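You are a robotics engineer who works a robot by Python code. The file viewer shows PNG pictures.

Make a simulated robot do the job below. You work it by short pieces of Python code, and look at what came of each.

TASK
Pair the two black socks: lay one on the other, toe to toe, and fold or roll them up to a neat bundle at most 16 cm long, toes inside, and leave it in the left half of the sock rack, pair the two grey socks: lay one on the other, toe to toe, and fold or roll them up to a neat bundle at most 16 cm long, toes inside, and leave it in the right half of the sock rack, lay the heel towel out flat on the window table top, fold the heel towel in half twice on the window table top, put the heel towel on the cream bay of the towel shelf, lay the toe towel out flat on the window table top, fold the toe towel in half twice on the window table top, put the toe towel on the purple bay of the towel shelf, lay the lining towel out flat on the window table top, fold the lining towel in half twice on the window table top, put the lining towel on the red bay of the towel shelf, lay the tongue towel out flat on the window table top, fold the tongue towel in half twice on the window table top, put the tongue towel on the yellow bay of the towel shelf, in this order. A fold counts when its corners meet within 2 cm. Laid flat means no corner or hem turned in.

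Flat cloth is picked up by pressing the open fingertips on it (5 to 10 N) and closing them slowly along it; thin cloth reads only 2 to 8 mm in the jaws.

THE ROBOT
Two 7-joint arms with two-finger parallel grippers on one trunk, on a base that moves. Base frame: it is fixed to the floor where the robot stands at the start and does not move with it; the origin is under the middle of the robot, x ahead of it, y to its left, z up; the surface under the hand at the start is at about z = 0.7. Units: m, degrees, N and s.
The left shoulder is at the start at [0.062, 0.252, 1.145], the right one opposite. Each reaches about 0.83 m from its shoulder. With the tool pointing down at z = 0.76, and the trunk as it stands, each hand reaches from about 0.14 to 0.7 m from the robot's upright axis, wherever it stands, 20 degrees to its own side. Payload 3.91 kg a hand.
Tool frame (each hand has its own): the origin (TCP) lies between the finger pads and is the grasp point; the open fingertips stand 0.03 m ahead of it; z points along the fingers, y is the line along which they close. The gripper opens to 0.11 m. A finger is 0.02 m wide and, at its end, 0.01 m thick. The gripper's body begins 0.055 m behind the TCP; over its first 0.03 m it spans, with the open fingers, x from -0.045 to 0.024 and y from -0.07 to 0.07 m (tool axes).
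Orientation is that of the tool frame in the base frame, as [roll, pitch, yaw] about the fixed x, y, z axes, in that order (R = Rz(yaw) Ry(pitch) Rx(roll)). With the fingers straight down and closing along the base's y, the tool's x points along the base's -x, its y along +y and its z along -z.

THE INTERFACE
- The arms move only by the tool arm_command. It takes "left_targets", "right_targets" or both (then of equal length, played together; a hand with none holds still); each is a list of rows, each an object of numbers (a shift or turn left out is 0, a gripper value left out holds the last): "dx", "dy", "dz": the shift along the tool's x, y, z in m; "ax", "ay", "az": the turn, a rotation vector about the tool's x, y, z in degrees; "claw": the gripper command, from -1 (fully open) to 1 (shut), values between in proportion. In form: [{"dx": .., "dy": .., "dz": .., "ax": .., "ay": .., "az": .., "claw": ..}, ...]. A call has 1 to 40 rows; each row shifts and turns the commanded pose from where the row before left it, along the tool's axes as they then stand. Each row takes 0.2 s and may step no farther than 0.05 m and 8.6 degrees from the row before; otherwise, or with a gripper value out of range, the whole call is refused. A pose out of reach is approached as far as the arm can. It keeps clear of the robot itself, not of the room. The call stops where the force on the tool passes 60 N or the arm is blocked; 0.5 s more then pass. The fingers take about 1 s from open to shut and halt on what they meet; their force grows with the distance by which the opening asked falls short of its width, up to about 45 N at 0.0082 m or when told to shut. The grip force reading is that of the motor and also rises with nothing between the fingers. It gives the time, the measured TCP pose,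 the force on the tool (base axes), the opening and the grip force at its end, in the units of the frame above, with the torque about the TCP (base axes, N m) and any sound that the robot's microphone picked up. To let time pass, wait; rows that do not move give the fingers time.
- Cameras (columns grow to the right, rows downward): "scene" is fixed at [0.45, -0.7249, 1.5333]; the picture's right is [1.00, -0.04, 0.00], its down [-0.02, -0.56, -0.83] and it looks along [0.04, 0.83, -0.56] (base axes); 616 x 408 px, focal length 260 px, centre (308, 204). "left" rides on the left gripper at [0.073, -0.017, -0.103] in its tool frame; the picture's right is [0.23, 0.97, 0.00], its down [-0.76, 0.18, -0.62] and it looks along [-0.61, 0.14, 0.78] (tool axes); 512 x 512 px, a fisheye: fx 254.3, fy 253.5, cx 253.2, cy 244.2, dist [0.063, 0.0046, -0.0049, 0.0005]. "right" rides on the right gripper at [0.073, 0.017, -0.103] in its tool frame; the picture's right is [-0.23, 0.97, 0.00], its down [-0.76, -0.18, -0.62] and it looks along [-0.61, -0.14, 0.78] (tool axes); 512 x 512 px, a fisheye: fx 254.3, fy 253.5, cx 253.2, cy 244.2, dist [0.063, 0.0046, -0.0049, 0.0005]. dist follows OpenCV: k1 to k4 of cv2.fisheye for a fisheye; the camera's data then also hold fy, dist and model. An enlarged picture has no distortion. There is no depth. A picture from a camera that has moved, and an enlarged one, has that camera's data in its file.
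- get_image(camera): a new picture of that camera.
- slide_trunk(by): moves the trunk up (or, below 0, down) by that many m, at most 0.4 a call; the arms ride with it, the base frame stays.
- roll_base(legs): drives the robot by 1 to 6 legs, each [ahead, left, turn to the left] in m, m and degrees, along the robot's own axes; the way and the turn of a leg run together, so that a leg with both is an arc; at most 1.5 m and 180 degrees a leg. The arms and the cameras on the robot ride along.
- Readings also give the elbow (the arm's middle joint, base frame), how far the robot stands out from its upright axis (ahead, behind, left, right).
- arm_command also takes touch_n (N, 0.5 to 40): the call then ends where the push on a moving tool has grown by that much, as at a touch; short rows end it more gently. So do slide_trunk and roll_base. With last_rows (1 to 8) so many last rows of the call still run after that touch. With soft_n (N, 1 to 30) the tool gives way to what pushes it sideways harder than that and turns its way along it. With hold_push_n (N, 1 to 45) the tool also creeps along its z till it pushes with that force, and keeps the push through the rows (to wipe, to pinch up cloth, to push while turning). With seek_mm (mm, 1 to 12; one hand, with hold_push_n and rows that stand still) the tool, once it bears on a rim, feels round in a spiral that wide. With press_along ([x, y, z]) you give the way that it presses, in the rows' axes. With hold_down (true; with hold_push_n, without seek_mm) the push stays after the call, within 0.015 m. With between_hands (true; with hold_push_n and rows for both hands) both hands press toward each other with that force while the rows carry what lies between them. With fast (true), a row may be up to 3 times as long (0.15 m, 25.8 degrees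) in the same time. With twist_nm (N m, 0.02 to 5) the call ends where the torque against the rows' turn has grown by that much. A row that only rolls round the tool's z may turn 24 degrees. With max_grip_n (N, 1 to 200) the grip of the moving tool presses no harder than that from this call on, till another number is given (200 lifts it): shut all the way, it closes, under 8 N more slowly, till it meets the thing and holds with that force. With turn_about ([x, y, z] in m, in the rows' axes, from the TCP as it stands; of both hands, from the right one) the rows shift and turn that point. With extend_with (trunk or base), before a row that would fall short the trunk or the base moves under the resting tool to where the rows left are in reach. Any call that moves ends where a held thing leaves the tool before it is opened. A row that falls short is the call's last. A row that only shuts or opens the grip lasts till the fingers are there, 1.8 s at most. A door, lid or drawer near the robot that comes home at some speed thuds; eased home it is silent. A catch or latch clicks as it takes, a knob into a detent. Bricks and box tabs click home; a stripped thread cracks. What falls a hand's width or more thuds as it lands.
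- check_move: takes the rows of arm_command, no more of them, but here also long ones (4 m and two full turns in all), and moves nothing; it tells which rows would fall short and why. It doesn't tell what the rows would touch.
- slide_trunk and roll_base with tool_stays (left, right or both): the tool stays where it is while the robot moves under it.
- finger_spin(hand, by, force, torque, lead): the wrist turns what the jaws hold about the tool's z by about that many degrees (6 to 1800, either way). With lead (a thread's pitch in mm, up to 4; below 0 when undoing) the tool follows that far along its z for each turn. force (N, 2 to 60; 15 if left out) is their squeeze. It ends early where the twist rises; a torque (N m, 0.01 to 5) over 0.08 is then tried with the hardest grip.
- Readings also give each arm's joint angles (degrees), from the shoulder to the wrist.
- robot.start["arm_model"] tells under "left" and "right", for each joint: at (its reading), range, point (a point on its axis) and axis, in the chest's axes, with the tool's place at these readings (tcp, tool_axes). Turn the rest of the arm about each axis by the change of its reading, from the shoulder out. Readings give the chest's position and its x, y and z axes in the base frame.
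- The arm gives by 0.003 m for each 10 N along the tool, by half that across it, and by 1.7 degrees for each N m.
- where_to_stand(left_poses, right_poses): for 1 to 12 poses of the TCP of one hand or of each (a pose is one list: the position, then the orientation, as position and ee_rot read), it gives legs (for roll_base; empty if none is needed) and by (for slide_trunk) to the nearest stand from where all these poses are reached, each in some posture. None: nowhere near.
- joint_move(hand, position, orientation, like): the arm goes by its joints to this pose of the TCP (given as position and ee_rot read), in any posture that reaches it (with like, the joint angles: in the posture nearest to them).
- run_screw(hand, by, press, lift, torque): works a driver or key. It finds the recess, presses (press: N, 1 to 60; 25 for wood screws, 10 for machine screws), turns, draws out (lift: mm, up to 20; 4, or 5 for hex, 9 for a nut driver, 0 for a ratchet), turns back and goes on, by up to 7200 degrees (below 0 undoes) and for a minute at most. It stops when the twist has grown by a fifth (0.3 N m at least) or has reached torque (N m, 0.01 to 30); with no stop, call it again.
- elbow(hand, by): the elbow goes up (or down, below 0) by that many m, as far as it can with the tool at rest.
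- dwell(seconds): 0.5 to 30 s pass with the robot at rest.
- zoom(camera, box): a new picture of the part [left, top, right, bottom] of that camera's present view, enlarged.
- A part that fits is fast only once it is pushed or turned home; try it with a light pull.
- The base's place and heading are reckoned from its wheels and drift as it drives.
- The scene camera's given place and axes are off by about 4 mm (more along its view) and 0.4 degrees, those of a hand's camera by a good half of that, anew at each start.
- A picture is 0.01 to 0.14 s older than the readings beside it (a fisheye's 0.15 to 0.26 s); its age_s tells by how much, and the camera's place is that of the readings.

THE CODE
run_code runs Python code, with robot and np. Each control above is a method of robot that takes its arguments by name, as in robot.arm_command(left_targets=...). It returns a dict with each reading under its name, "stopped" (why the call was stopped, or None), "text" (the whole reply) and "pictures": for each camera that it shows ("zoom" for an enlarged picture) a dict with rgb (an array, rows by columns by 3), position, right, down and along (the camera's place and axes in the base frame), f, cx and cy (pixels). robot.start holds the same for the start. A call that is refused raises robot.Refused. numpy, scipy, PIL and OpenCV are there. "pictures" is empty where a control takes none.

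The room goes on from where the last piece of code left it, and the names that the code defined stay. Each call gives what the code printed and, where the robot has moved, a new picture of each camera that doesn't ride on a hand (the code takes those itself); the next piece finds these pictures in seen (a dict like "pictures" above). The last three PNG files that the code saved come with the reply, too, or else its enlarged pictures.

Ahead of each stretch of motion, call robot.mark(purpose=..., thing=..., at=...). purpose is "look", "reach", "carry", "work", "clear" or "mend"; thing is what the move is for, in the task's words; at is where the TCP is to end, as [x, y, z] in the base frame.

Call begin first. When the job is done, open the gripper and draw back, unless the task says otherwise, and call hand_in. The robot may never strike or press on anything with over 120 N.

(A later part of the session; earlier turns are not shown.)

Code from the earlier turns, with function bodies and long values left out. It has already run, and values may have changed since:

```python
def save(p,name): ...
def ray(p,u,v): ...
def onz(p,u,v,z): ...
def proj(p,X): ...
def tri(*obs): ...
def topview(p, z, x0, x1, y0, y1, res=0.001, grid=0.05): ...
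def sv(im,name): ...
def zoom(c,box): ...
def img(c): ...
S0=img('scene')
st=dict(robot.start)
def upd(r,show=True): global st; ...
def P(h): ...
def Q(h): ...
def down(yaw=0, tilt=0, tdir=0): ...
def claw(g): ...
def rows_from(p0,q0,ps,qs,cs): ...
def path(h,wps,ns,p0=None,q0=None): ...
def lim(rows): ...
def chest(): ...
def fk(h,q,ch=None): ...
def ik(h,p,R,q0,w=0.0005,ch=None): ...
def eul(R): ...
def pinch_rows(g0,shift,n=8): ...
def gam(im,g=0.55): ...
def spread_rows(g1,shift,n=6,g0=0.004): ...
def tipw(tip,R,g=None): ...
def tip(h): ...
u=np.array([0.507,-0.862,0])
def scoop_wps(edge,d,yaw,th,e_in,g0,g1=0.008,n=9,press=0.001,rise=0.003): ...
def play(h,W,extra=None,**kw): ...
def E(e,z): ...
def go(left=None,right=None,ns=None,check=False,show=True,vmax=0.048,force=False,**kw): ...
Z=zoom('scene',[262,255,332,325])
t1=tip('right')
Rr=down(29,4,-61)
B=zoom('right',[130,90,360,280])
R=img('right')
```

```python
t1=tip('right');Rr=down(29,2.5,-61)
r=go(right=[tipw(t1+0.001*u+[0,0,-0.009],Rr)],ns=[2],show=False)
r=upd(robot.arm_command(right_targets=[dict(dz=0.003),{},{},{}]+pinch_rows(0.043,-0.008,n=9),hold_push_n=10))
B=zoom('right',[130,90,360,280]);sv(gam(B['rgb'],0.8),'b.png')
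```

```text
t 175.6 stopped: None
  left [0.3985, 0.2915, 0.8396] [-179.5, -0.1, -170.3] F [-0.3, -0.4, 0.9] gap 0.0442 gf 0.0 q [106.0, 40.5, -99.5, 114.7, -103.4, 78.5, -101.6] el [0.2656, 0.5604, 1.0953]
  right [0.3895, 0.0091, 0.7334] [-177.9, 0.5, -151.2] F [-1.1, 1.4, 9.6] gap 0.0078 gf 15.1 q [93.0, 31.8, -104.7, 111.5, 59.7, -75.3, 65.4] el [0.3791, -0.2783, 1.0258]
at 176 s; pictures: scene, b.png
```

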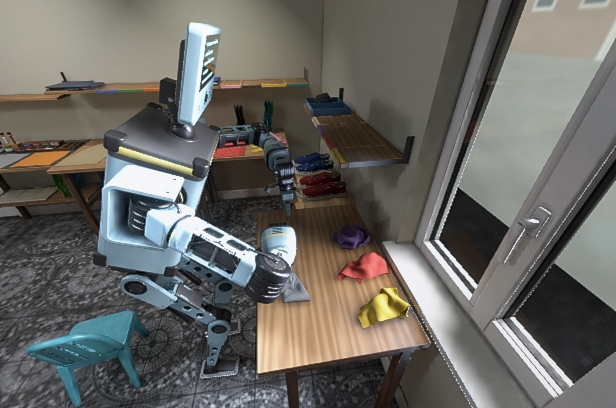

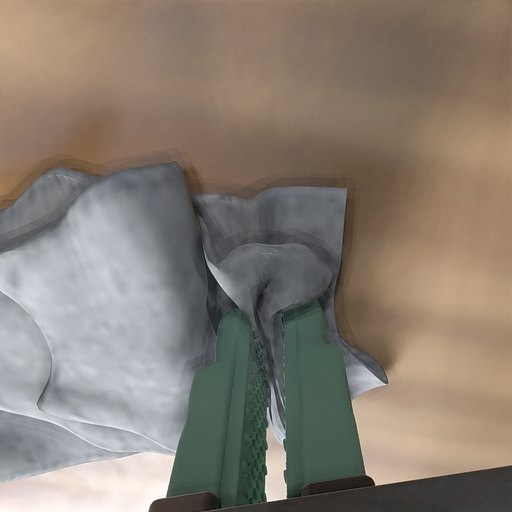

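```python
robot.mark(purpose='work',thing='grey socks',at=[0.445,-0.115,0.77])
t1=tip('right');u2=np.array([0.47,-0.883,0])
r=go(right=[tipw(t1+0.008*u2+[0,0,0.035],down(28,3,118)),tipw(t1+0.045*u2+[0,0,0.068],down(28,12,118))],ns=[3,3])
B=zoom('right',[110,70,380,280]);sv(gam(B['rgb'],0.8),'b.png');A=zoom('left',[0,0,110,130]);sv(gam(A['rgb'],0.8),'a.png')
```

```text
t 177.3 stopped: None
  left [0.3989, 0.2914, 0.8395] [-179.5, -0.1, -170.3] F [-0.6, 0.1, 0.3] gap 0.0442 gf 0.0 q [106.0, 40.6, -99.5, 114.7, -103.4, 78.5, -101.6] el [0.2656, 0.5604, 1.0953]
  right [0.4143, -0.0397, 0.7981] [168.3, -0.5, -151.8] F [-0.4, 0.4, -0.5] gap 0.0077 gf 12.8 q [96.4, 47.7, -96.3, 115.8, 77.0, -68.9, 48.1] el [0.3459, -0.3597, 1.061]
at 177 s; pictures: scene, b.png, a.png
```

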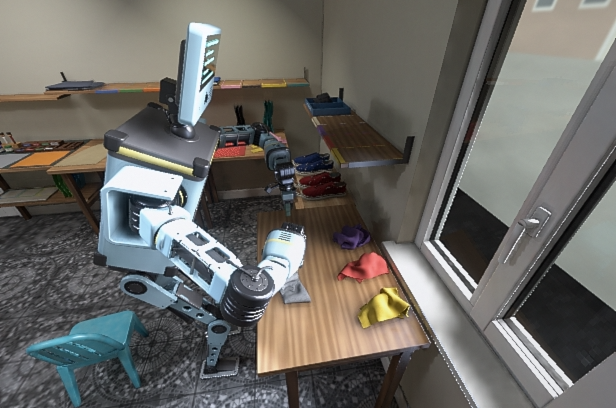

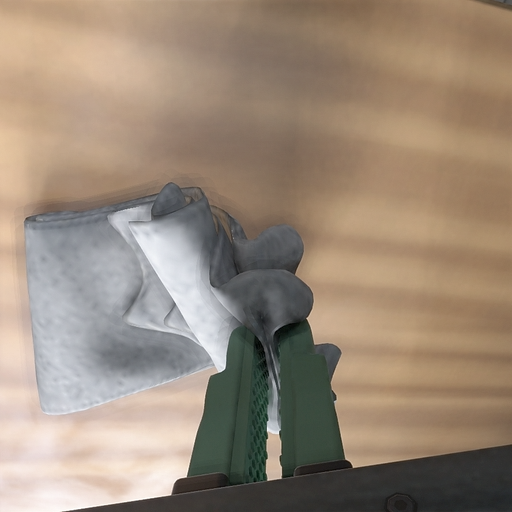

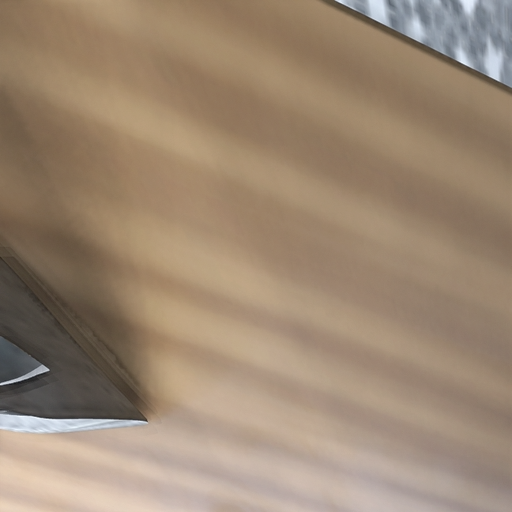

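```python
Rr=down(22,33,112)
r=go(right=[tipw(t1+0.09*u2+[0,0,0.068],down(26,24,116)),tipw(t1+0.13*u2+[0,0,0.04],Rr)],ns=[3,3])
B=zoom('right',[110,70,380,280]);sv(gam(B['rgb'],0.8),'b.png');R=img('right');sv(topview(R,0.712,0.35,0.57,-0.22,0.02,res=0.0004),'a.png')
```

```text
t 179.1 stopped: None
  left [0.3989, 0.2914, 0.8395] [-179.5, -0.1, -170.3] F [-0.1, -0.4, -0.4] gap 0.0442 gf 0.0 q [106.0, 40.6, -99.5, 114.8, -103.4, 78.5, -101.6] el [0.2656, 0.5604, 1.0953]
  right [0.4578, -0.1221, 0.7665] [146.8, 0.2, -158.3] F [-0.4, -0.8, 0.5] gap 0.007 gf 12.1 q [86.5, 59.9, -89.6, 98.1, 106.5, -56.3, 10.3] el [0.29, -0.4128, 1.0516]
at 180 s; pictures: scene, b.png, a.png
```

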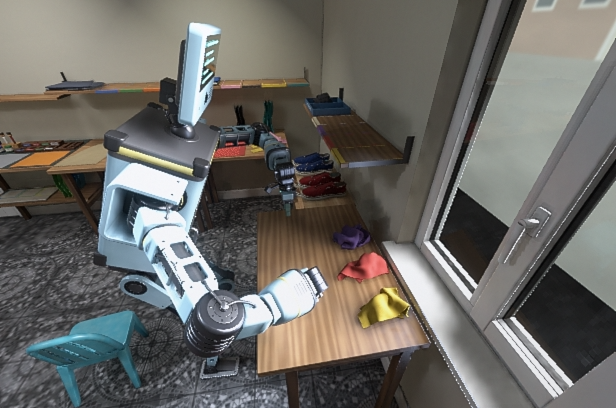

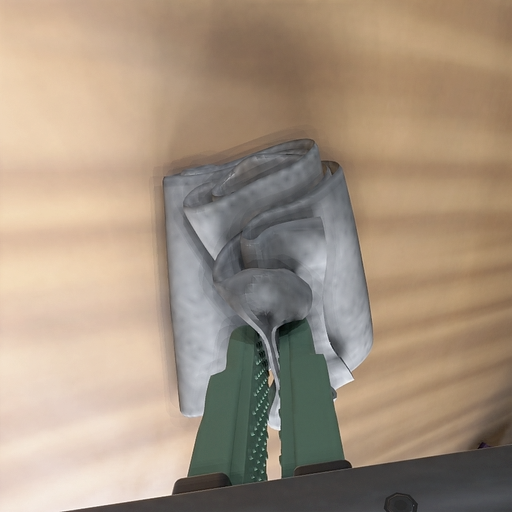

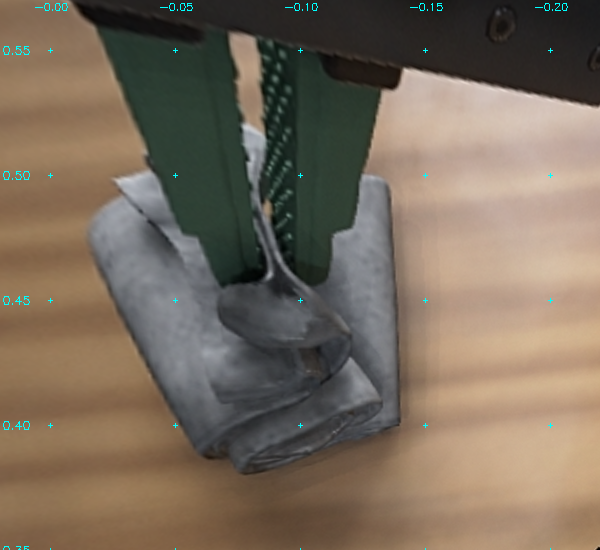

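```python
t1=tip('right');w=np.array([0.3,-0.954,0])
robot.mark(purpose='clear',thing='grey socks',at=[0.38,-0.33,0.84])
r=go(right=[tipw(t1+0.004*w+[0,0,-0.005],Rr),tipw(t1+0.014*w+[0,0,-0.004],Rr,0.02),tipw(t1+0.05*w+[0,0,0.02],Rr)],ns=[1,3,3],show=False)
robot.mark(purpose='reach',thing='grey socks bundle',at=[0.44,-0.08,0.83])
r=go(right=[tipw([0.43,-0.26,0.80],down(0,15,100),0.045),tipw([0.36,-0.36,0.81],down(-12))],left=[tipw([0.41,0.12,0.82],down(12,6,5),0.11),tipw([0.43,-0.06,0.81],down(14,15,10))],ns=[5,6])
L=img('left');A=zoom('left',[120,50,330,240]);sv(gam(A['rgb'],0.9),'b.png');Z=zoom('scene',[268,262,328,322]);sv(gam(Z['rgb'],0.9),'a.png')
sv(np.hstack([gam(topview(p,0.72,0.35,0.55,-0.2,0.0,res=0.0004),0.9) for p in(A,Z)]),'c.png')
```

```text
Traceback (most recent call last):
  File "code85", line 6, in <module>
    r=go(right=[tipw([0.43,-0.26,0.80],down(0,15,100),0.045),tipw([0.36,-0.36,0.81],down(-12))],left=[tipw([0.41,0.12,0.82],down(12,6,5),0.11),tipw([0.43,-0.06,0.81],down(14,15,10))],ns=[5,6])
  File "code55", line 18, in go
    if 'every row is in reach' not in t and not force: raise RuntimeError(t)
                                                       ^^^^^^^^^^^^^^^^^^^^^
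RuntimeError: left hand would fall short: row 11 (row 11: the arm would meet the robot's body; short by 0.014 m and 1.0 degrees; no clear posture reaches the last pose from here; it does with the base -0.071 m ahead and -0.071 to the left; it does with the tool turned by [-14.0, -4.0, -4.0] degrees about the base axes; with extend_with the robot looks for a place from which the rows are in reach)
at 183 s; pictures: scene
```

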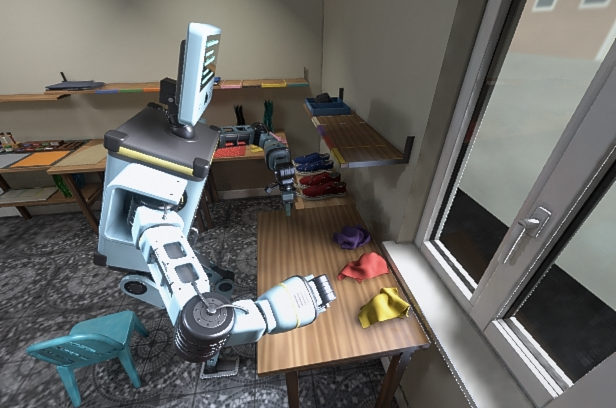

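```python
R=img('right');B=zoom('right',[200,60,450,280]);sv(gam(B['rgb'],0.9),'b.png');sv(topview(R,0.715,0.35,0.57,-0.22,0.02,res=0.0004),'a.png')
for tl,td_ in((0,0),(4,-76),(10,-40),(18,0),(25,-10),(8,-76)):
    Rl=down(14,tl,td_)
    print(tl,td_);go(right=[tipw([0.43,-0.26,0.80],down(0,15,100),0.045),tipw([0.36,-0.36,0.81],down(-12)),tipw([0.36,-0.36,0.81],down(-12))],left=[tipw([0.43,0.12,0.82],down(12,tl/2,td_),0.11),tipw([0.445,-0.08,0.80],Rl),tipw([0.447,-0.095,0.706],Rl)],ns=[5,6,3],check=True)
```

```text
0 0
[5, 6, 3] left hand would fall short: row 10, 11, 12, 13, 14 (row 10: the arm would meet the robot's body; short by 0.025 m and 0.0 degrees; no clear posture reaches the last pose from here; it does with the base 0.0 m ahead and -0.1 to the left; it does with the tool turned by [-29.0, -7.0, 0.0] degrees about the base axes; with extend_with the robot looks for a place from which the rows are in reach)
4 -76
[5, 6, 3] left hand would fall short: row 10, 11, 12, 13, 14 (row 10: the arm would meet the robot's body; short by 0.01 m and 0.0 degrees; no clear posture reaches the last pose from here; it does with the base 0.0 m ahead and -0.1 to the left; it does with the tool turned by [-29.0, -7.0, 0.0] degrees about the base axes; with extend_with the robot looks for a place from which the rows are in reach)
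10 -40
[5, 6, 3] left hand would fall short: row 11, 12, 13, 14 (row 11: the arm would meet the robot's body; short by 0.007 m and 0.0 degrees; no clear posture reaches the last pose from here; it does with the base 0.0 m ahead and -0.1 to the left; it does with the tool turned by [-14.0, -4.0, -2.0] degrees about the base axes; with extend_with the robot looks for a place from which the rows are in reach)
18 0
[5, 6, 3] left hand would fall short: row 10, 11, 12, 13 (row 10: the arm would meet the robot's body; short by 0.01 m and 1.0 degrees; no clear posture reaches the last pose from here; it does with the base -0.071 m ahead and -0.071 to the left; it does with the tool turned by [-14.0, -4.0, -4.0] degrees about the base axes; with extend_with the robot looks for a place from which the rows are in reach)
25 -10
[5, 6, 3] left hand would fall short: row 11, 13, 14 (row 11: the arm would meet the robot's body; short by 0.007 m and 1.0 degrees; no clear posture reaches the last pose from here; it does with the base -0.071 m ahead and -0.071 to the left; it does with the tool turned by [-13.0, -4.0, -6.0] degrees about the base axes; with extend_with the robot looks for a place from which the rows are in reach)
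8 -76
[5, 6, 3] left hand would fall short: row 11, 12, 13, 14 (row 11: the arm would meet the robot's body; short by 0.008 m and 0.0 degrees; no clear posture reaches the last pose from here; it does with the base 0.0 m ahead and -0.1 to the left; it does with the tool turned by [-15.0, -4.0, 0.0] degrees about the base axes; with extend_with the robot looks for a place from which the rows are in reach)
at 183 s; pictures: scene, b.png, a.png
```

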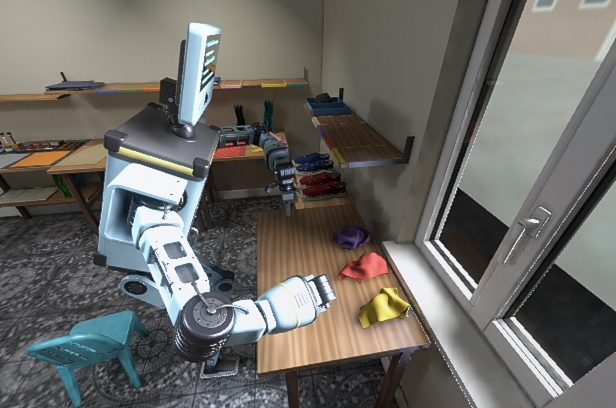

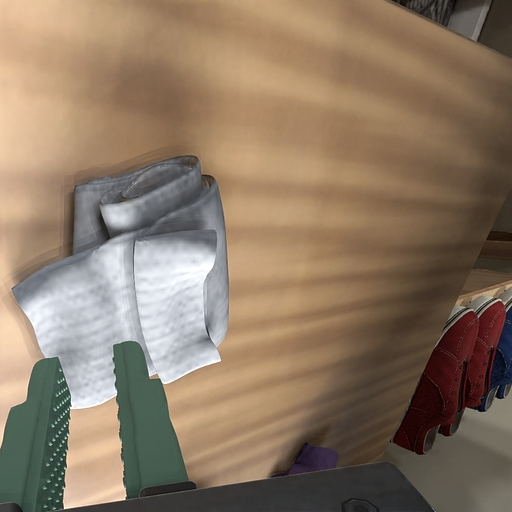

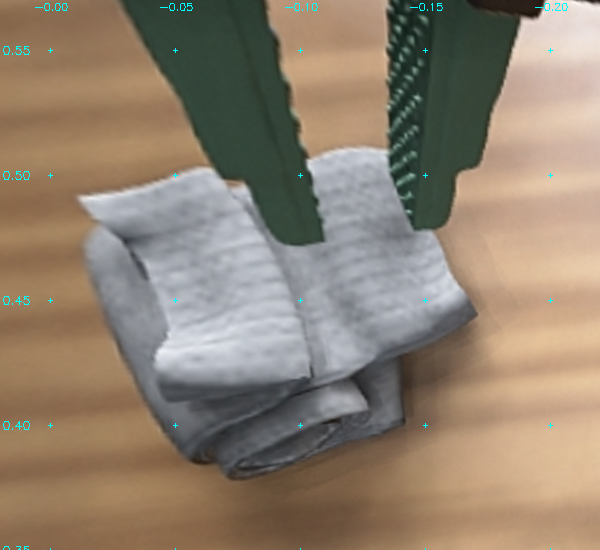

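```python
robot.mark(purpose='reach',thing='grey socks bundle',at=[0.447,-0.087,0.735])
Rg=down(14,12,14)
WR=[tipw([0.45,-0.13,0.79],down(18,15,80),0.11),tipw([0.438,-0.092,0.785],Rg)]
WL=[([0.25,0.48,0.83],down(-8,15,-15),0.11),([0.13,0.53,0.73],down(-25,35,-25))]
r=go(right=WR,left=WL,ns=[7,6])
L=img('left');sv(gam(L['rgb'],0.6),'a.png');R=img('right');sv(R['rgb'],'b.png');sv(topview(R,0.712,0.35,0.57,-0.22,0.02,res=0.0004),'c.png')
```

```text
t 185.8 stopped: None
  left [0.1309, 0.5303, 0.7308] [179.9, 34.8, 155.1] F [0.1, 0.2, 0.5] gap 0.11 gf 0.1 q [104.3, 112.2, -144.8, 124.1, -158.6, 2.8, -157.3] el [-0.1259, 0.633, 1.1413]
  right [0.4311, -0.0941, 0.814] [179.8, 11.9, -166.3] F [0.1, 0.4, 0.4] gap 0.11 gf 0.0 q [95.8, 55.5, -96.2, 126.4, 55.7, -74.5, 70.0] el [0.3204, -0.3946, 1.0694]
at 186 s; pictures: scene, a.png, b.png, c.png
```

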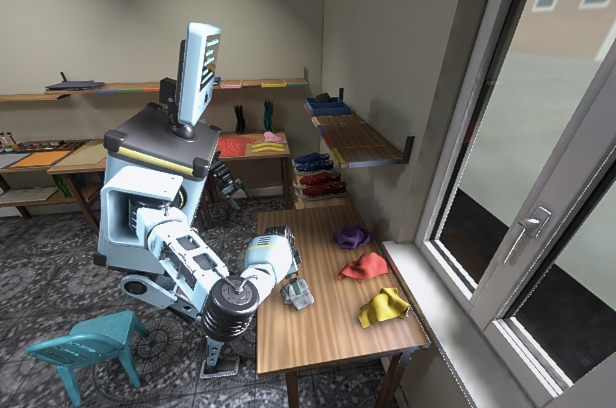

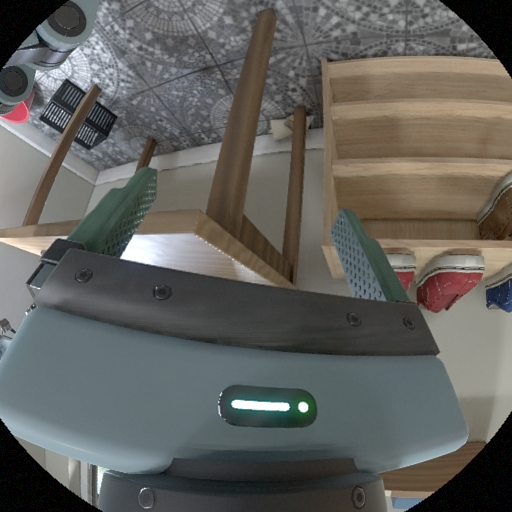

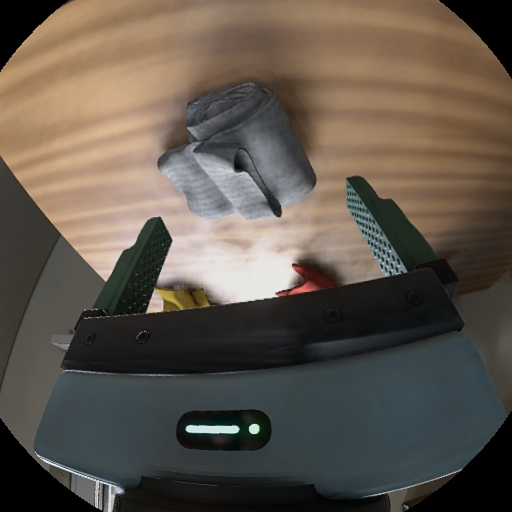

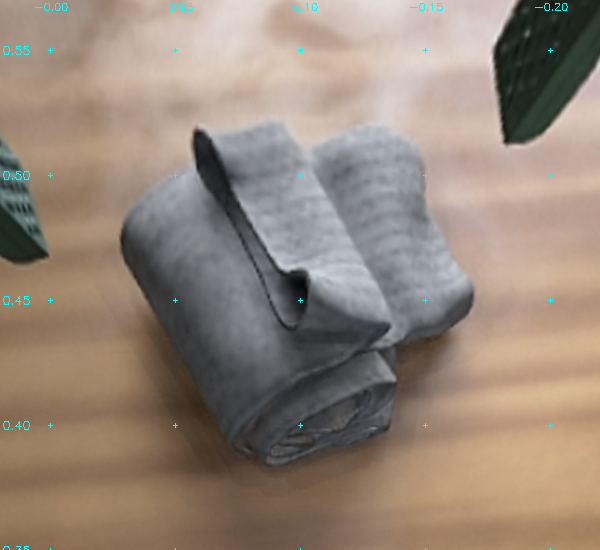

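```python
Lu=L
Au=zoom('left',[255,90,335,170]);sv(gam(Au['rgb'],0.7),'a.png');Au2=zoom('left',[200,0,400,200]);sv(gam(Au2['rgb'],0.7),'b.png')
sv(gam(topview(Au2,0.0,0.1,1.0,0.1,0.9,res=0.001),0.7),'c.png');print(Au['position'])
```

```text
[0.0165 0.5647 0.7736]
at 186 s; pictures: a.png, b.png, c.png
```

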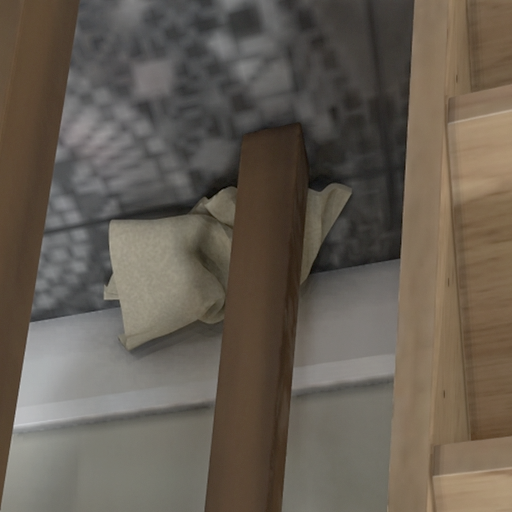

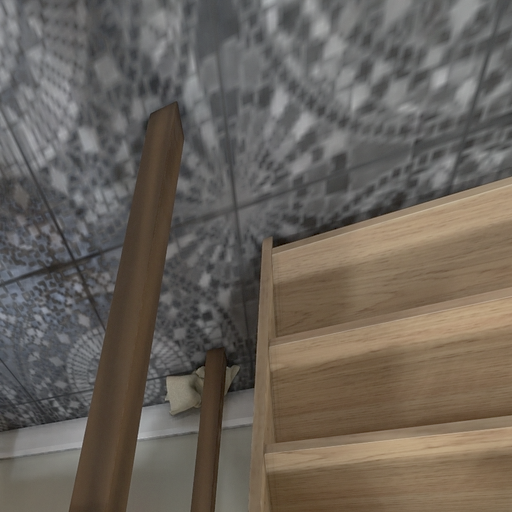

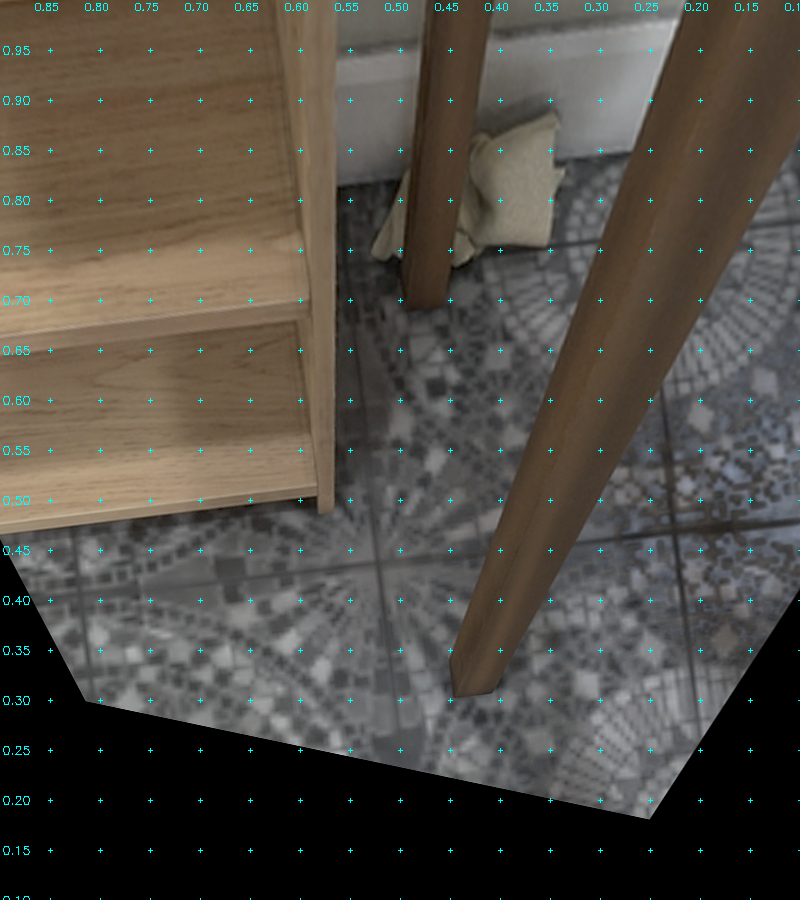

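```python
robot.mark(purpose='reach',thing='grey socks bundle',at=[0.443,-0.09,0.735])
WR=[tipw([0.432,-0.025,0.795],Rg),tipw([0.434,-0.002,0.762],Rg),tipw([0.447,-0.088,0.752],Rg),tipw([0.451,-0.094,0.707],Rg)]
r=go(right=WR,ns=[3,2,4,3])
R=img('right');sv(R['rgb'],'b.png');Z=zoom('scene',[268,262,328,322]);sv(gam(Z['rgb'],0.9),'a.png')
```

```text
t 188.7 stopped: None
  left [0.1307, 0.5303, 0.7309] [179.9, 34.8, 155.2] F [0.0, 0.0, 1.0] gap 0.11 gf 0.0 q [104.3, 112.3, -144.7, 124.2, -158.5, 2.9, -157.4] el [-0.1292, 0.6336, 1.1438]
  right [0.4448, -0.0937, 0.7344] [179.8, 11.9, -165.7] F [0.4, 1.3, 0.8] gap 0.11 gf 0.1 q [88.4, 51.3, -99.1, 115.2, 48.4, -65.9, 67.8] el [0.3231, -0.379, 1.0375]
at 189 s; pictures: scene, b.png, a.png
```

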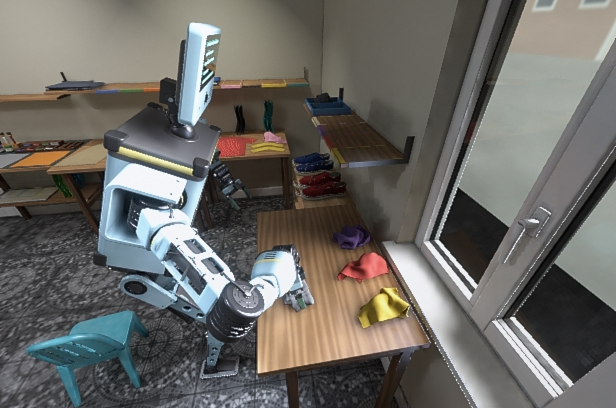

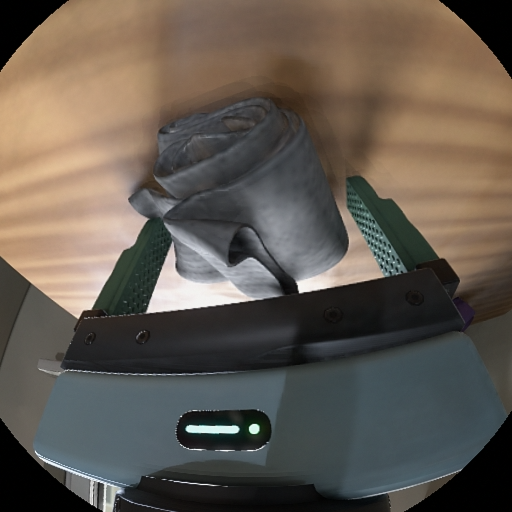

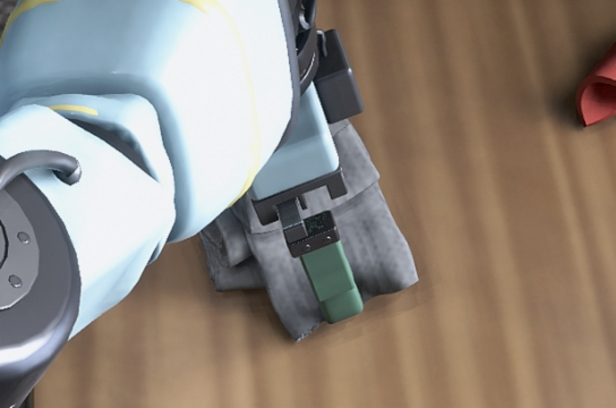

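```python
t1=tip('right')
robot.mark(purpose='carry',thing='grey socks bundle',at=[0.635,0.865,1.165])
r=go(right=[tipw(t1+[0,0,0.001],Rg,0.085),tipw(t1+[0,0.002,0.0],Rg,0.06),tipw(t1+[0,0.002,0],Rg,0.04),tipw(t1+[0,0.002,0],Rg,0.026),tipw(t1+[0,0.002,0],Rg),tipw(t1+[0,-0.005,0.07],Rg)],ns=[1,1,1,1,1,4])
R=img('right');sv(R['rgb'],'b.png');Z=zoom('scene',[262,250,332,320]);sv(gam(Z['rgb'],0.9),'a.png')
```

```text
t 192.1 stopped: None
  left [0.1306, 0.5303, 0.7308] [179.9, 34.8, 155.2] F [-0.3, 0.4, -0.5] gap 0.11 gf 0.0 q [104.3, 112.3, -144.7, 124.2, -158.5, 2.9, -157.4] el [-0.1269, 0.6359, 1.146]
  right [0.4442, -0.0977, 0.8057] [-179.4, 12.1, -166.1] F [0.5, -0.6, -0.5] gap 0.0261 gf 5.4 q [95.1, 55.2, -96.0, 123.5, 55.3, -73.4, 67.9] el [0.3178, -0.3944, 1.0667]
at 193 s; pictures: scene, b.png, a.png
```

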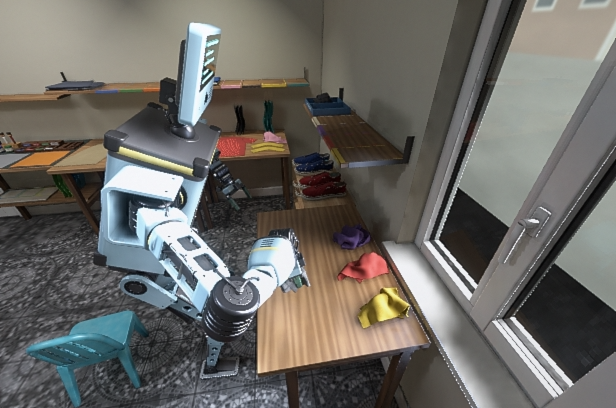

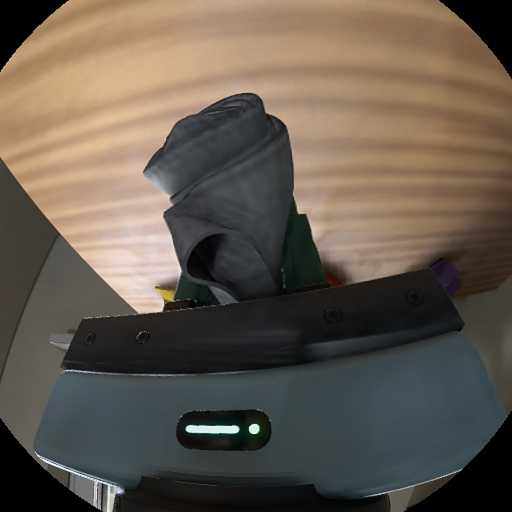

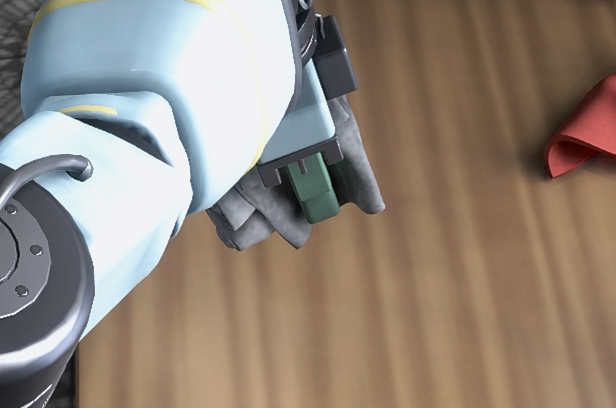

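```python
for h in('right','left'):
  for p,R_ in(([0.75,0.37,0.06],down(0,45,0)),([0.75,0.37,0.06],down(-20,40,-20)),([0.75,0.37,0.06],down(20,50,20)),([0.75,0.37,0.06],down(0,0,0))):
    print(h,p,np.round(eul(R_)),robot.where_to_stand(**{h+'_poses':[p+eul(R_)]})['text'].replace('\n',' '))
print(robot.where_to_stand(right_poses=[[0.635,0.865,1.165]+eul(down(7,24,7))])['text'])
for z in(0.02,0.05,0.1,0.2):
    print(z,robot.where_to_stand(right_poses=[[0.3,-0.2,z]+eul(down(7,24,7))])['text'].replace('\n',' '))
```

```text
right [0.75, 0.37, 0.06] [180.  45. 180.] legs: None by: None
right [0.75, 0.37, 0.06] [180.  40. 160.] legs: None by: None
right [0.75, 0.37, 0.06] [ 180.   50. -160.] legs: None by: None
right [0.75, 0.37, 0.06] [180.   0. 180.] legs: None by: None
left [0.75, 0.37, 0.06] [180.  45. 180.] legs: None by: None
left [0.75, 0.37, 0.06] [180.  40. 160.] legs: None by: None
left [0.75, 0.37, 0.06] [ 180.   50. -160.] legs: None by: None
left [0.75, 0.37, 0.06] [180.   0. 180.] legs: None by: None
legs: [[0.225, 0.675, 0.0]]
by: 0.0
0.02 legs: [] by: -0.4
0.05 legs: [] by: -0.4
0.1 legs: [] by: -0.4
0.2 legs: [] by: -0.3
at 194 s; pictures: scene
```

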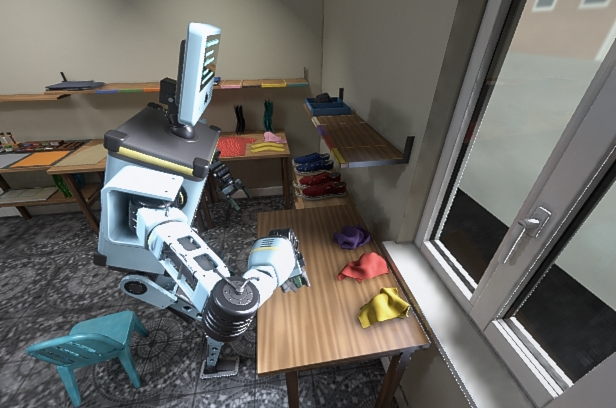

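```python
def r2b(p,b=None):
    b=st['robot x, y, heading'] if b is None else b
    a=np.radians(b[2]);return [float(b[0]+p[0]*np.cos(a)-p[1]*np.sin(a)),float(b[1]+p[0]*np.sin(a)+p[1]*np.cos(a)),float(p[2])]
hd=st['robot x, y, heading'][2]
for tl in(20,40,55):
  for x in(0.4,0.5,0.55,0.6,0.65,0.7,0.75):
    r=robot.where_to_stand(right_poses=[r2b([x,-0.25,0.06])+eul(down(hd,tl,hd))]);print(tl,x,r['legs'],r['by'])
```

```text
20 0.4 [] -0.4
20 0.5 [] -0.4
20 0.55 [] -0.4
20 0.6 [[-0.075, -0.225, 0.0], [0.0, 0.0, 60.0]] -0.4
20 0.65 [[0.075, -0.225, 0.0], [0.0, 0.0, 90.0]] -0.4
20 0.7 None None
20 0.75 None None
40 0.4 [] -0.4
40 0.5 [] -0.4
40 0.55 [] -0.4
40 0.6 [[-0.075, -0.225, 0.0], [0.0, 0.0, 60.0]] -0.4
40 0.65 [[0.075, -0.225, 0.0], [0.0, 0.0, 90.0]] -0.4
40 0.7 None None
40 0.75 None None
55 0.4 [] -0.4
55 0.5 [] -0.4
55 0.55 [[-0.075, -0.225, 0.0], [0.0, 0.0, 60.0]] -0.4
55 0.6 None None
55 0.65 None None
55 0.7 None None
55 0.75 None None
at 194 s; pictures: scene
```

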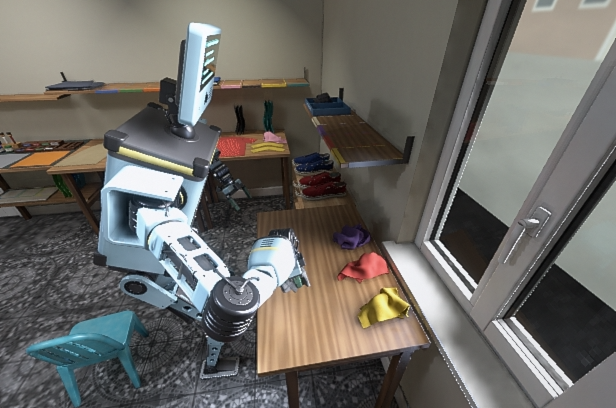

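```python
print('far shelf corner',onz(S0,308,83,1.12),'far table legs',onz(S0,289,215,0.0))
robot.mark(purpose='carry',thing='grey socks bundle',at=[0.635,0.865,1.165])
WR=[(r2b([0.42,-0.19,0.95]),down(8,18,7)),(r2b([0.45,-0.22,1.27]),down(0,32,0))]
WL=[(r2b([0.22,0.40,0.86]),down(-8,12,-10),0.05),(r2b([0.33,0.27,1.0]),down(7,15,7))]
r=go(left=WL,right=WR,ns=[5,8])
R=img('right');sv(R['rgb'],'b.png')
```

```text
far shelf corner [0.56426375 1.85205353 1.12      ] far table legs [0.35365514 1.35353277 0.        ]
Traceback (most recent call last):
  File "code93", line 6, in <module>
    r=go(left=WL,right=WR,ns=[5,8])
  File "code55", line 18, in go
    if 'every row is in reach' not in t and not force: raise RuntimeError(t)
                                                       ^^^^^^^^^^^^^^^^^^^^^
RuntimeError: left hand would fall short: row 4, 5, 6, 7, 8, 9, 10, 11, 12, 13 (row 4: joint 4 at its end (1 is at the shoulder); short by 0.022 m and 4.0 degrees; the last pose is in reach with the trunk moved by 0.1 m; with extend_with the robot looks for a place from which the rows are in reach)
at 194 s; pictures: scene
```

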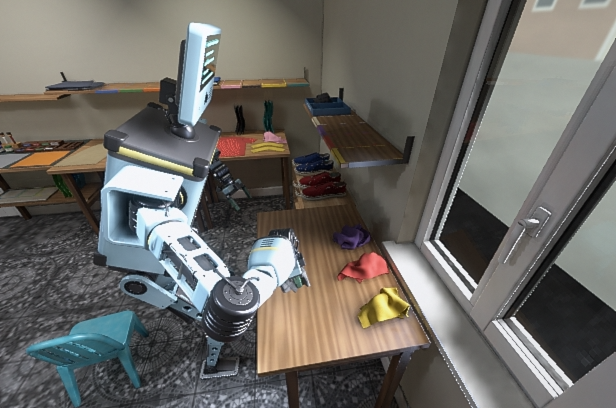

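```python
def reach(zt,dirdeg,tl,y0=-0.252,x0=0.08):
    lo,hi=0.2,0.8;a=np.radians(dirdeg)
    for i in range(7):
        m=(lo+hi)/2
        r=robot.where_to_stand(right_poses=[r2b([x0+m*np.cos(a),y0+m*np.sin(a),zt])+eul(down(hd+dirdeg,tl,hd+dirdeg))])
        if r['legs']==[]: lo=m;by=r['by']
        else: hi=m
    return round(lo,3)
import time;t=time.time()
for d in(0,-45,-90):
    print(d,[reach(z,d,tl) for z,tl in((0.03,33),(0.2,48))],time.time()-t)
q=np.array([0,0,0,2,0,0,0.]);a,b,pts=fk('right',q);print(pts.round(3),a)
print([round(float(np.linalg.norm(fk('right',[0,0,0,e,0,0,0])[2][5]-pts[1])),3) for e in(2,10,20,30,40)])
```

```text
0 [0.425, 0.655] 5.991611480712891
-45 [0.242, 0.495] 12.10451602935791
-90 [0.2, 0.439] 18.46841788291931
[[ 0.081 -0.095  1.146]
 [ 0.09  -0.164  1.146]
 [ 0.047 -0.17   1.056]
 [-0.028 -0.179  0.834]
 [-0.094 -0.188  0.756]
 [-0.178 -0.199  0.565]
 [-0.2   -0.202  0.515]] [-0.25452297 -0.20861119  0.39129626]
[0.641, 0.643, 0.641, 0.634, 0.622]
at 194 s; pictures: scene
```

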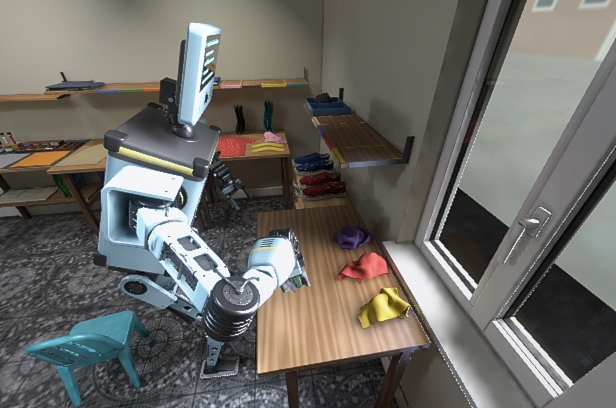

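```python
U1=zoom('left',[180,150,400,310]);sv(gam(U1['rgb'],0.6),'a.png')
U2=zoom('left',[310,40,512,320]);sv(gam(U2['rgb'],0.6),'b.png')
U3=zoom('scene',[170,190,270,385]);sv(gam(U3['rgb'],0.7),'c.png')
```

```text
at 194 s; pictures: a.png, b.png, c.png
```

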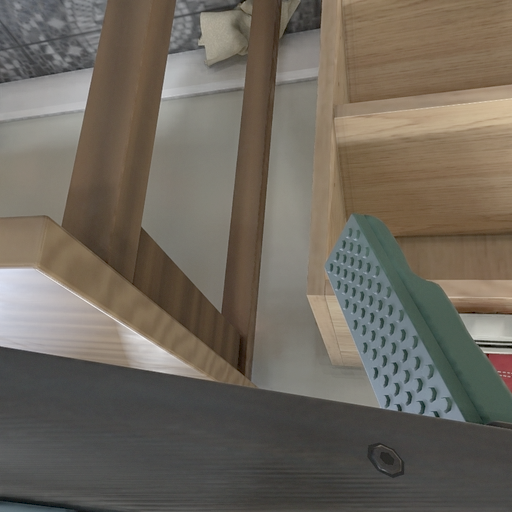

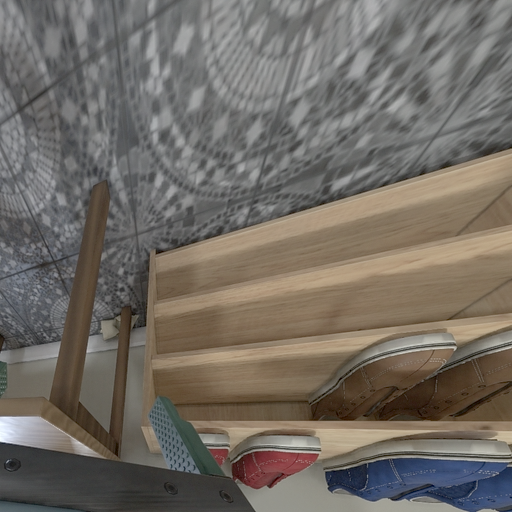

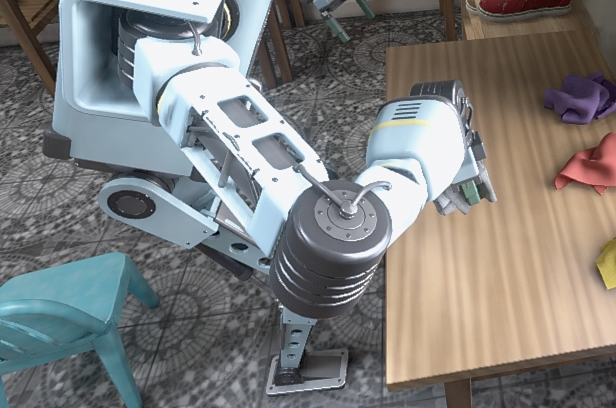

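```python
TA=np.radians(6.6);ea=np.array([np.cos(TA),np.sin(TA),0]);eb=np.array([-np.sin(TA),np.cos(TA),0]);C0=np.array([0.236,0.444,0])
def ab(X,C=None): 
    d=np.array(X)-(C0 if C is None else C);return np.array([d@ea,d@eb,X[2]]).round(3)
def onplane(p,u_,v_,n,c):
    o,d=ray(p,u_,v_);t=(c-(o-C0)@n)/(d@n);return ab(o+t*d)
print('corner top',onplane(U1,38,266,ea,0),'corner bot',onplane(U1,47,216,ea,0))
print('front leg foot',ab(onz(Au2,178,102,0)),ab(onz(Au2,150,112,0)),ab(onz(Au2,185,135,0)))
print('back leg foot',ab(onz(Au,302,123,0)),ab(onz(Au,242,135,0)),ab(onz(Au,308,165,0)))
print('rack foot',ab(onz(Au2,262,239,0)),ab(onz(Au2,272,238,0)))
print('skirt',ab(onz(Au,400,259,0)),ab(onz(Au,30,322,0)))
for n,(x,y) in dict(front_r=(110,221),front_m=(188,214),tipL=(345,184),m2=(222,190),r2=(104,298)).items(): print('towel',n,ab(onz(Au,x,y,0.003)))
print('towel top corner',onplane(Au,130,350,ea,0.585),onplane(Au,215,322,ea,0.585))
print('rack top front',onplane(U1,307,295,ea,0.265),'top back',onplane(U1,332,366,eb,0.093))
print('apron bottom front',onplane(U1,142,228,eb,-0.025),onplane(U1,240,335,eb,-0.025), onplane(U1,142,228,ea,0.125))
print('front leg top',onplane(U1,62,226,ea,0.07),onplane(U1,104,258,ea,0.07))
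print('shoe toe',onplane(U2,232,470,ea,0.27),onplane(U2,275,488,ea,0.33))
```

```text
corner top [-0.    -0.008  0.692] corner bot [ 0.    -0.009  0.665]
front leg foot [ 0.068 -0.003  0.   ] [ 0.065 -0.043  0.   ] [ 0.102 -0.002  0.   ]
back leg foot [ 0.457  0.001 -0.   ] [ 0.456 -0.04   0.   ] [ 0.491 -0.     0.   ]
rack foot [0.265 0.092 0.   ] [0.268 0.108 0.   ]
skirt [0.59  0.054 0.   ] [ 0.59  -0.244  0.   ]
towel front_r [ 0.503 -0.148  0.003]
towel front_m [ 0.51  -0.09   0.003]
towel tipL [0.51  0.023 0.003]
towel m2 [ 0.495 -0.061  0.003]
towel r2 [ 0.575 -0.174  0.003]
towel top corner [ 0.585 -0.15   0.05 ] [ 0.585 -0.083  0.036]
rack top front [0.265 0.09  0.618] top back [0.579 0.093 0.62 ]
apron bottom front [ 0.143 -0.025  0.603] [ 0.501 -0.025  0.599] [ 0.125 -0.016  0.612]
front leg top [ 0.07  -0.048  0.636] [ 0.07  -0.012  0.659]
shoe toe [0.27  0.268 0.705] [0.33  0.355 0.726]
at 194 s; pictures: none, as the robot has not moved
```

```python
WR=[(r2b([0.42,-0.19,0.92]),down(10,16,7)),(r2b([0.44,-0.21,1.08]),down(2,24,0)),(r2b([0.45,-0.22,1.275]),down(-10,32,-10))]
WL=[(r2b([0.29,0.46,0.80]),down(-12,15,-12),0.05),(r2b([0.42,0.36,1.0]),down(4,15,7)),(r2b([0.47,0.26,1.30]),down(7,35,7))]
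r=go(left=WL,right=WR,ns=[4,6,8])
R=img('right');sv(R['rgb'],'b.png')
```

```text
t 198.2 stopped: None
  left [0.4305, 0.3889, 1.2989] [179.6, 34.8, -173.5] F [-0.1, -0.3, -1.1] gap 0.0501 gf 0.0 q [146.5, 48.9, -70.3, 106.5, -87.9, 106.6, -123.3] el [0.194, 0.5922, 1.2768]
  right [0.4732, -0.088, 1.2734] [179.6, 31.8, 170.1] F [-0.6, 1.0, -0.6] gap 0.0263 gf 4.6 q [153.2, 44.1, -81.0, 110.2, 95.8, -109.1, 81.3] el [0.3204, -0.3474, 1.3086]
at 199 s; pictures: scene, b.png
```

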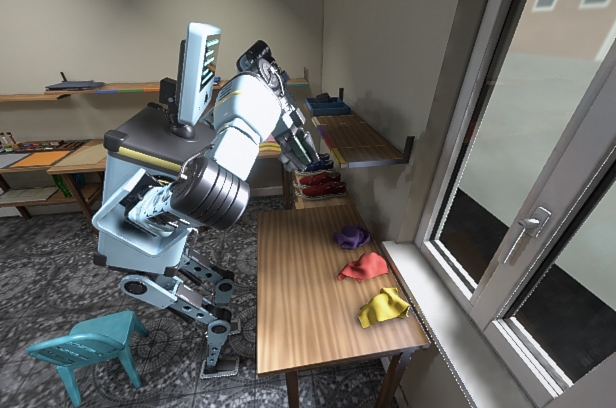

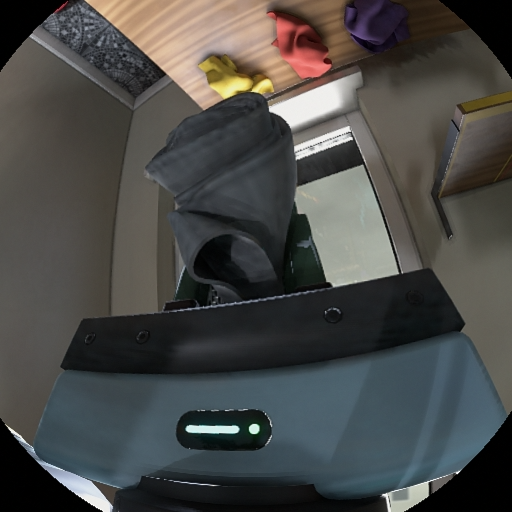

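```python
r=upd(robot.roll_base(legs=[[0,0.45,0],[0.13,0.16,29.5]]));print(st['robot x, y, heading'],st['chest position'],st['stands out'])
L=img('left');R=img('right');sv(np.hstack([gam(L['rgb'],0.8),gam(R['rgb'],0.8)]),'b.png');Zs=zoom('scene',[270,50,370,125]);sv(gam(Zs['rgb'],0.7),'a.png')
```

```text
t 212.1 stopped: None
  left [0.2173, 1.2039, 1.2992] [179.6, 34.9, -142.9] F [-0.4, 0.3, -0.3] gap 0.0501 gf 0.1 q [146.4, 48.9, -70.3, 106.5, -88.0, 106.5, -123.2] el [-0.0887, 1.2612, 1.2776]
  right [0.495, 0.8146, 1.2732] [179.6, 31.8, -159.5] F [-0.5, -0.3, 0.8] gap 0.0262 gf 3.8 q [153.2, 44.1, -81.0, 110.3, 95.7, -109.2, 81.4] el [0.4935, 0.5157, 1.3076]
[0.0011, 0.7185, 38.0] [0.0338, 0.7421, 1.1556] [0.497, 0.287, 0.559, 0.531]
at 212 s; pictures: scene, b.png, a.png
```

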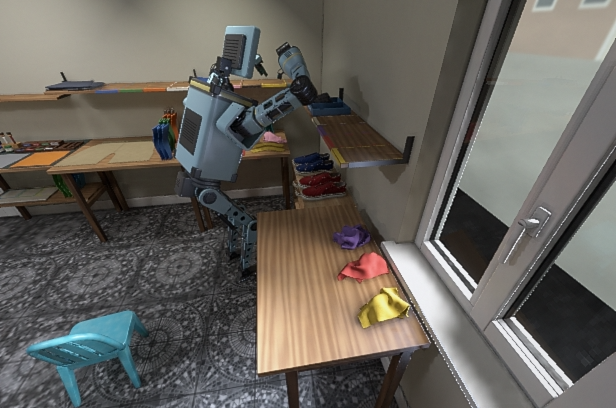

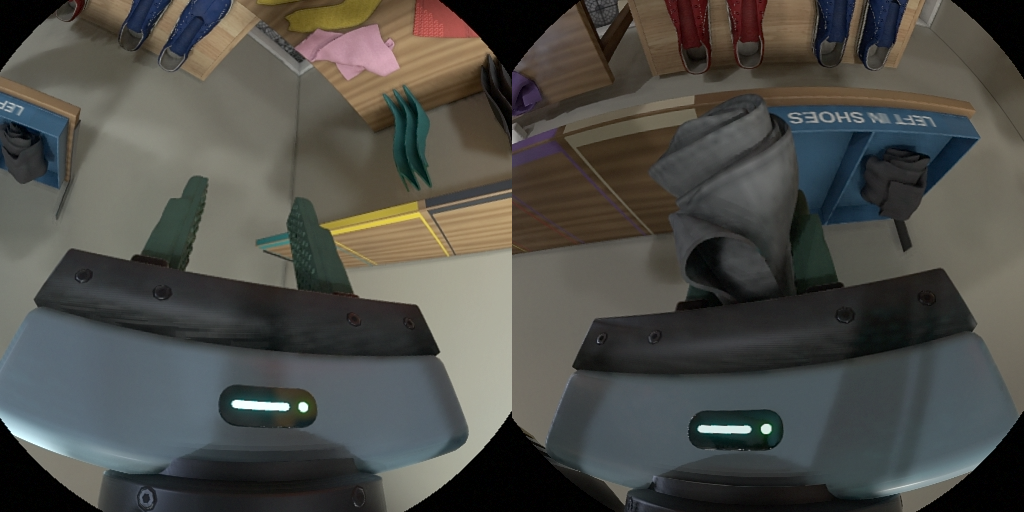

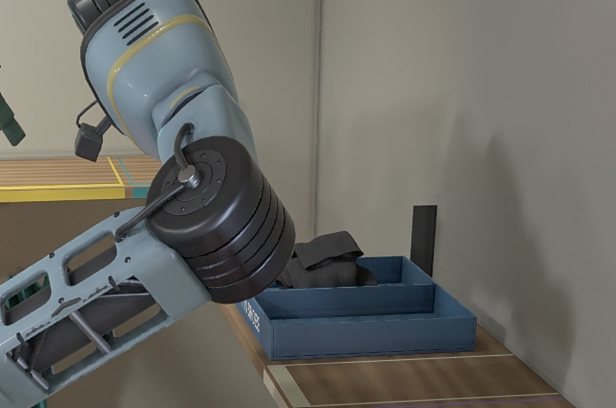

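```python
B=zoom('right',[270,80,480,240]);sv(gam(B['rgb'],0.7),'a.png');print(B['position'])
sv(gam(topview(B,1.154,0.45,0.85,0.7,1.2,res=0.0006),0.7),'b.png')
```

```text
[0.3784 0.7907 1.3237]
at 212 s; pictures: a.png, b.png
```

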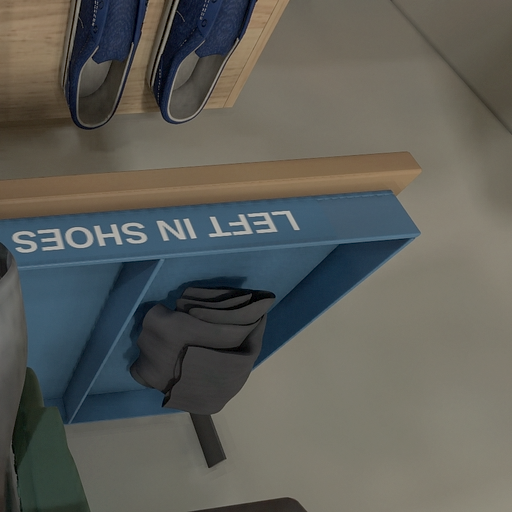

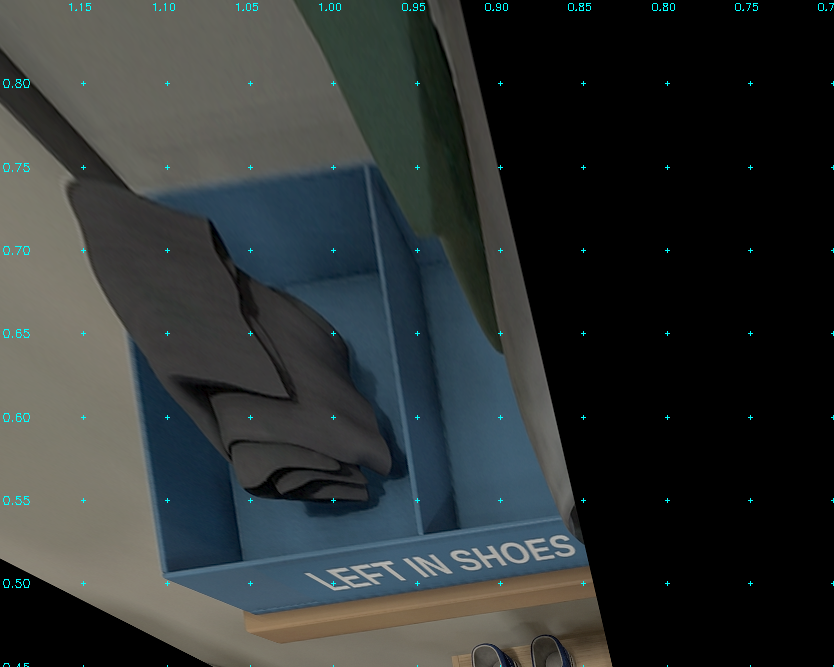

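```python
robot.mark(purpose='carry',thing='grey socks bundle',at=[0.628,0.88,1.163])
Rp=down(8.5,18,8.5)
r=go(right=[tipw([0.575,0.86,1.232],down(13,26,13)),tipw([0.634,0.881,1.205],Rp),tipw([0.638,0.882,1.14],Rp)],ns=[3,3,5])
R=img('right');sv(gam(R['rgb'],0.7),'b.png');Zs=zoom('scene',[290,70,360,125]);sv(gam(Zs['rgb'],0.7),'a.png')
```

```text
t 214.8 stopped: None
  left [0.2167, 1.2058, 1.2991] [179.6, 34.9, -142.9] F [1.0, -0.8, 0.1] gap 0.0501 gf 0.0 q [146.3, 49.0, -70.3, 106.6, -88.0, 106.4, -123.2] el [-0.0898, 1.2609, 1.2776]
  right [0.6287, 0.8822, 1.1695] [-180.0, 18.1, -171.6] F [0.6, 0.8, 0.0] gap 0.0262 gf 3.9 q [137.5, 35.7, -88.4, 80.7, 87.5, -101.9, 72.6] el [0.5181, 0.5854, 1.2516]
at 215 s; pictures: scene, b.png, a.png
```

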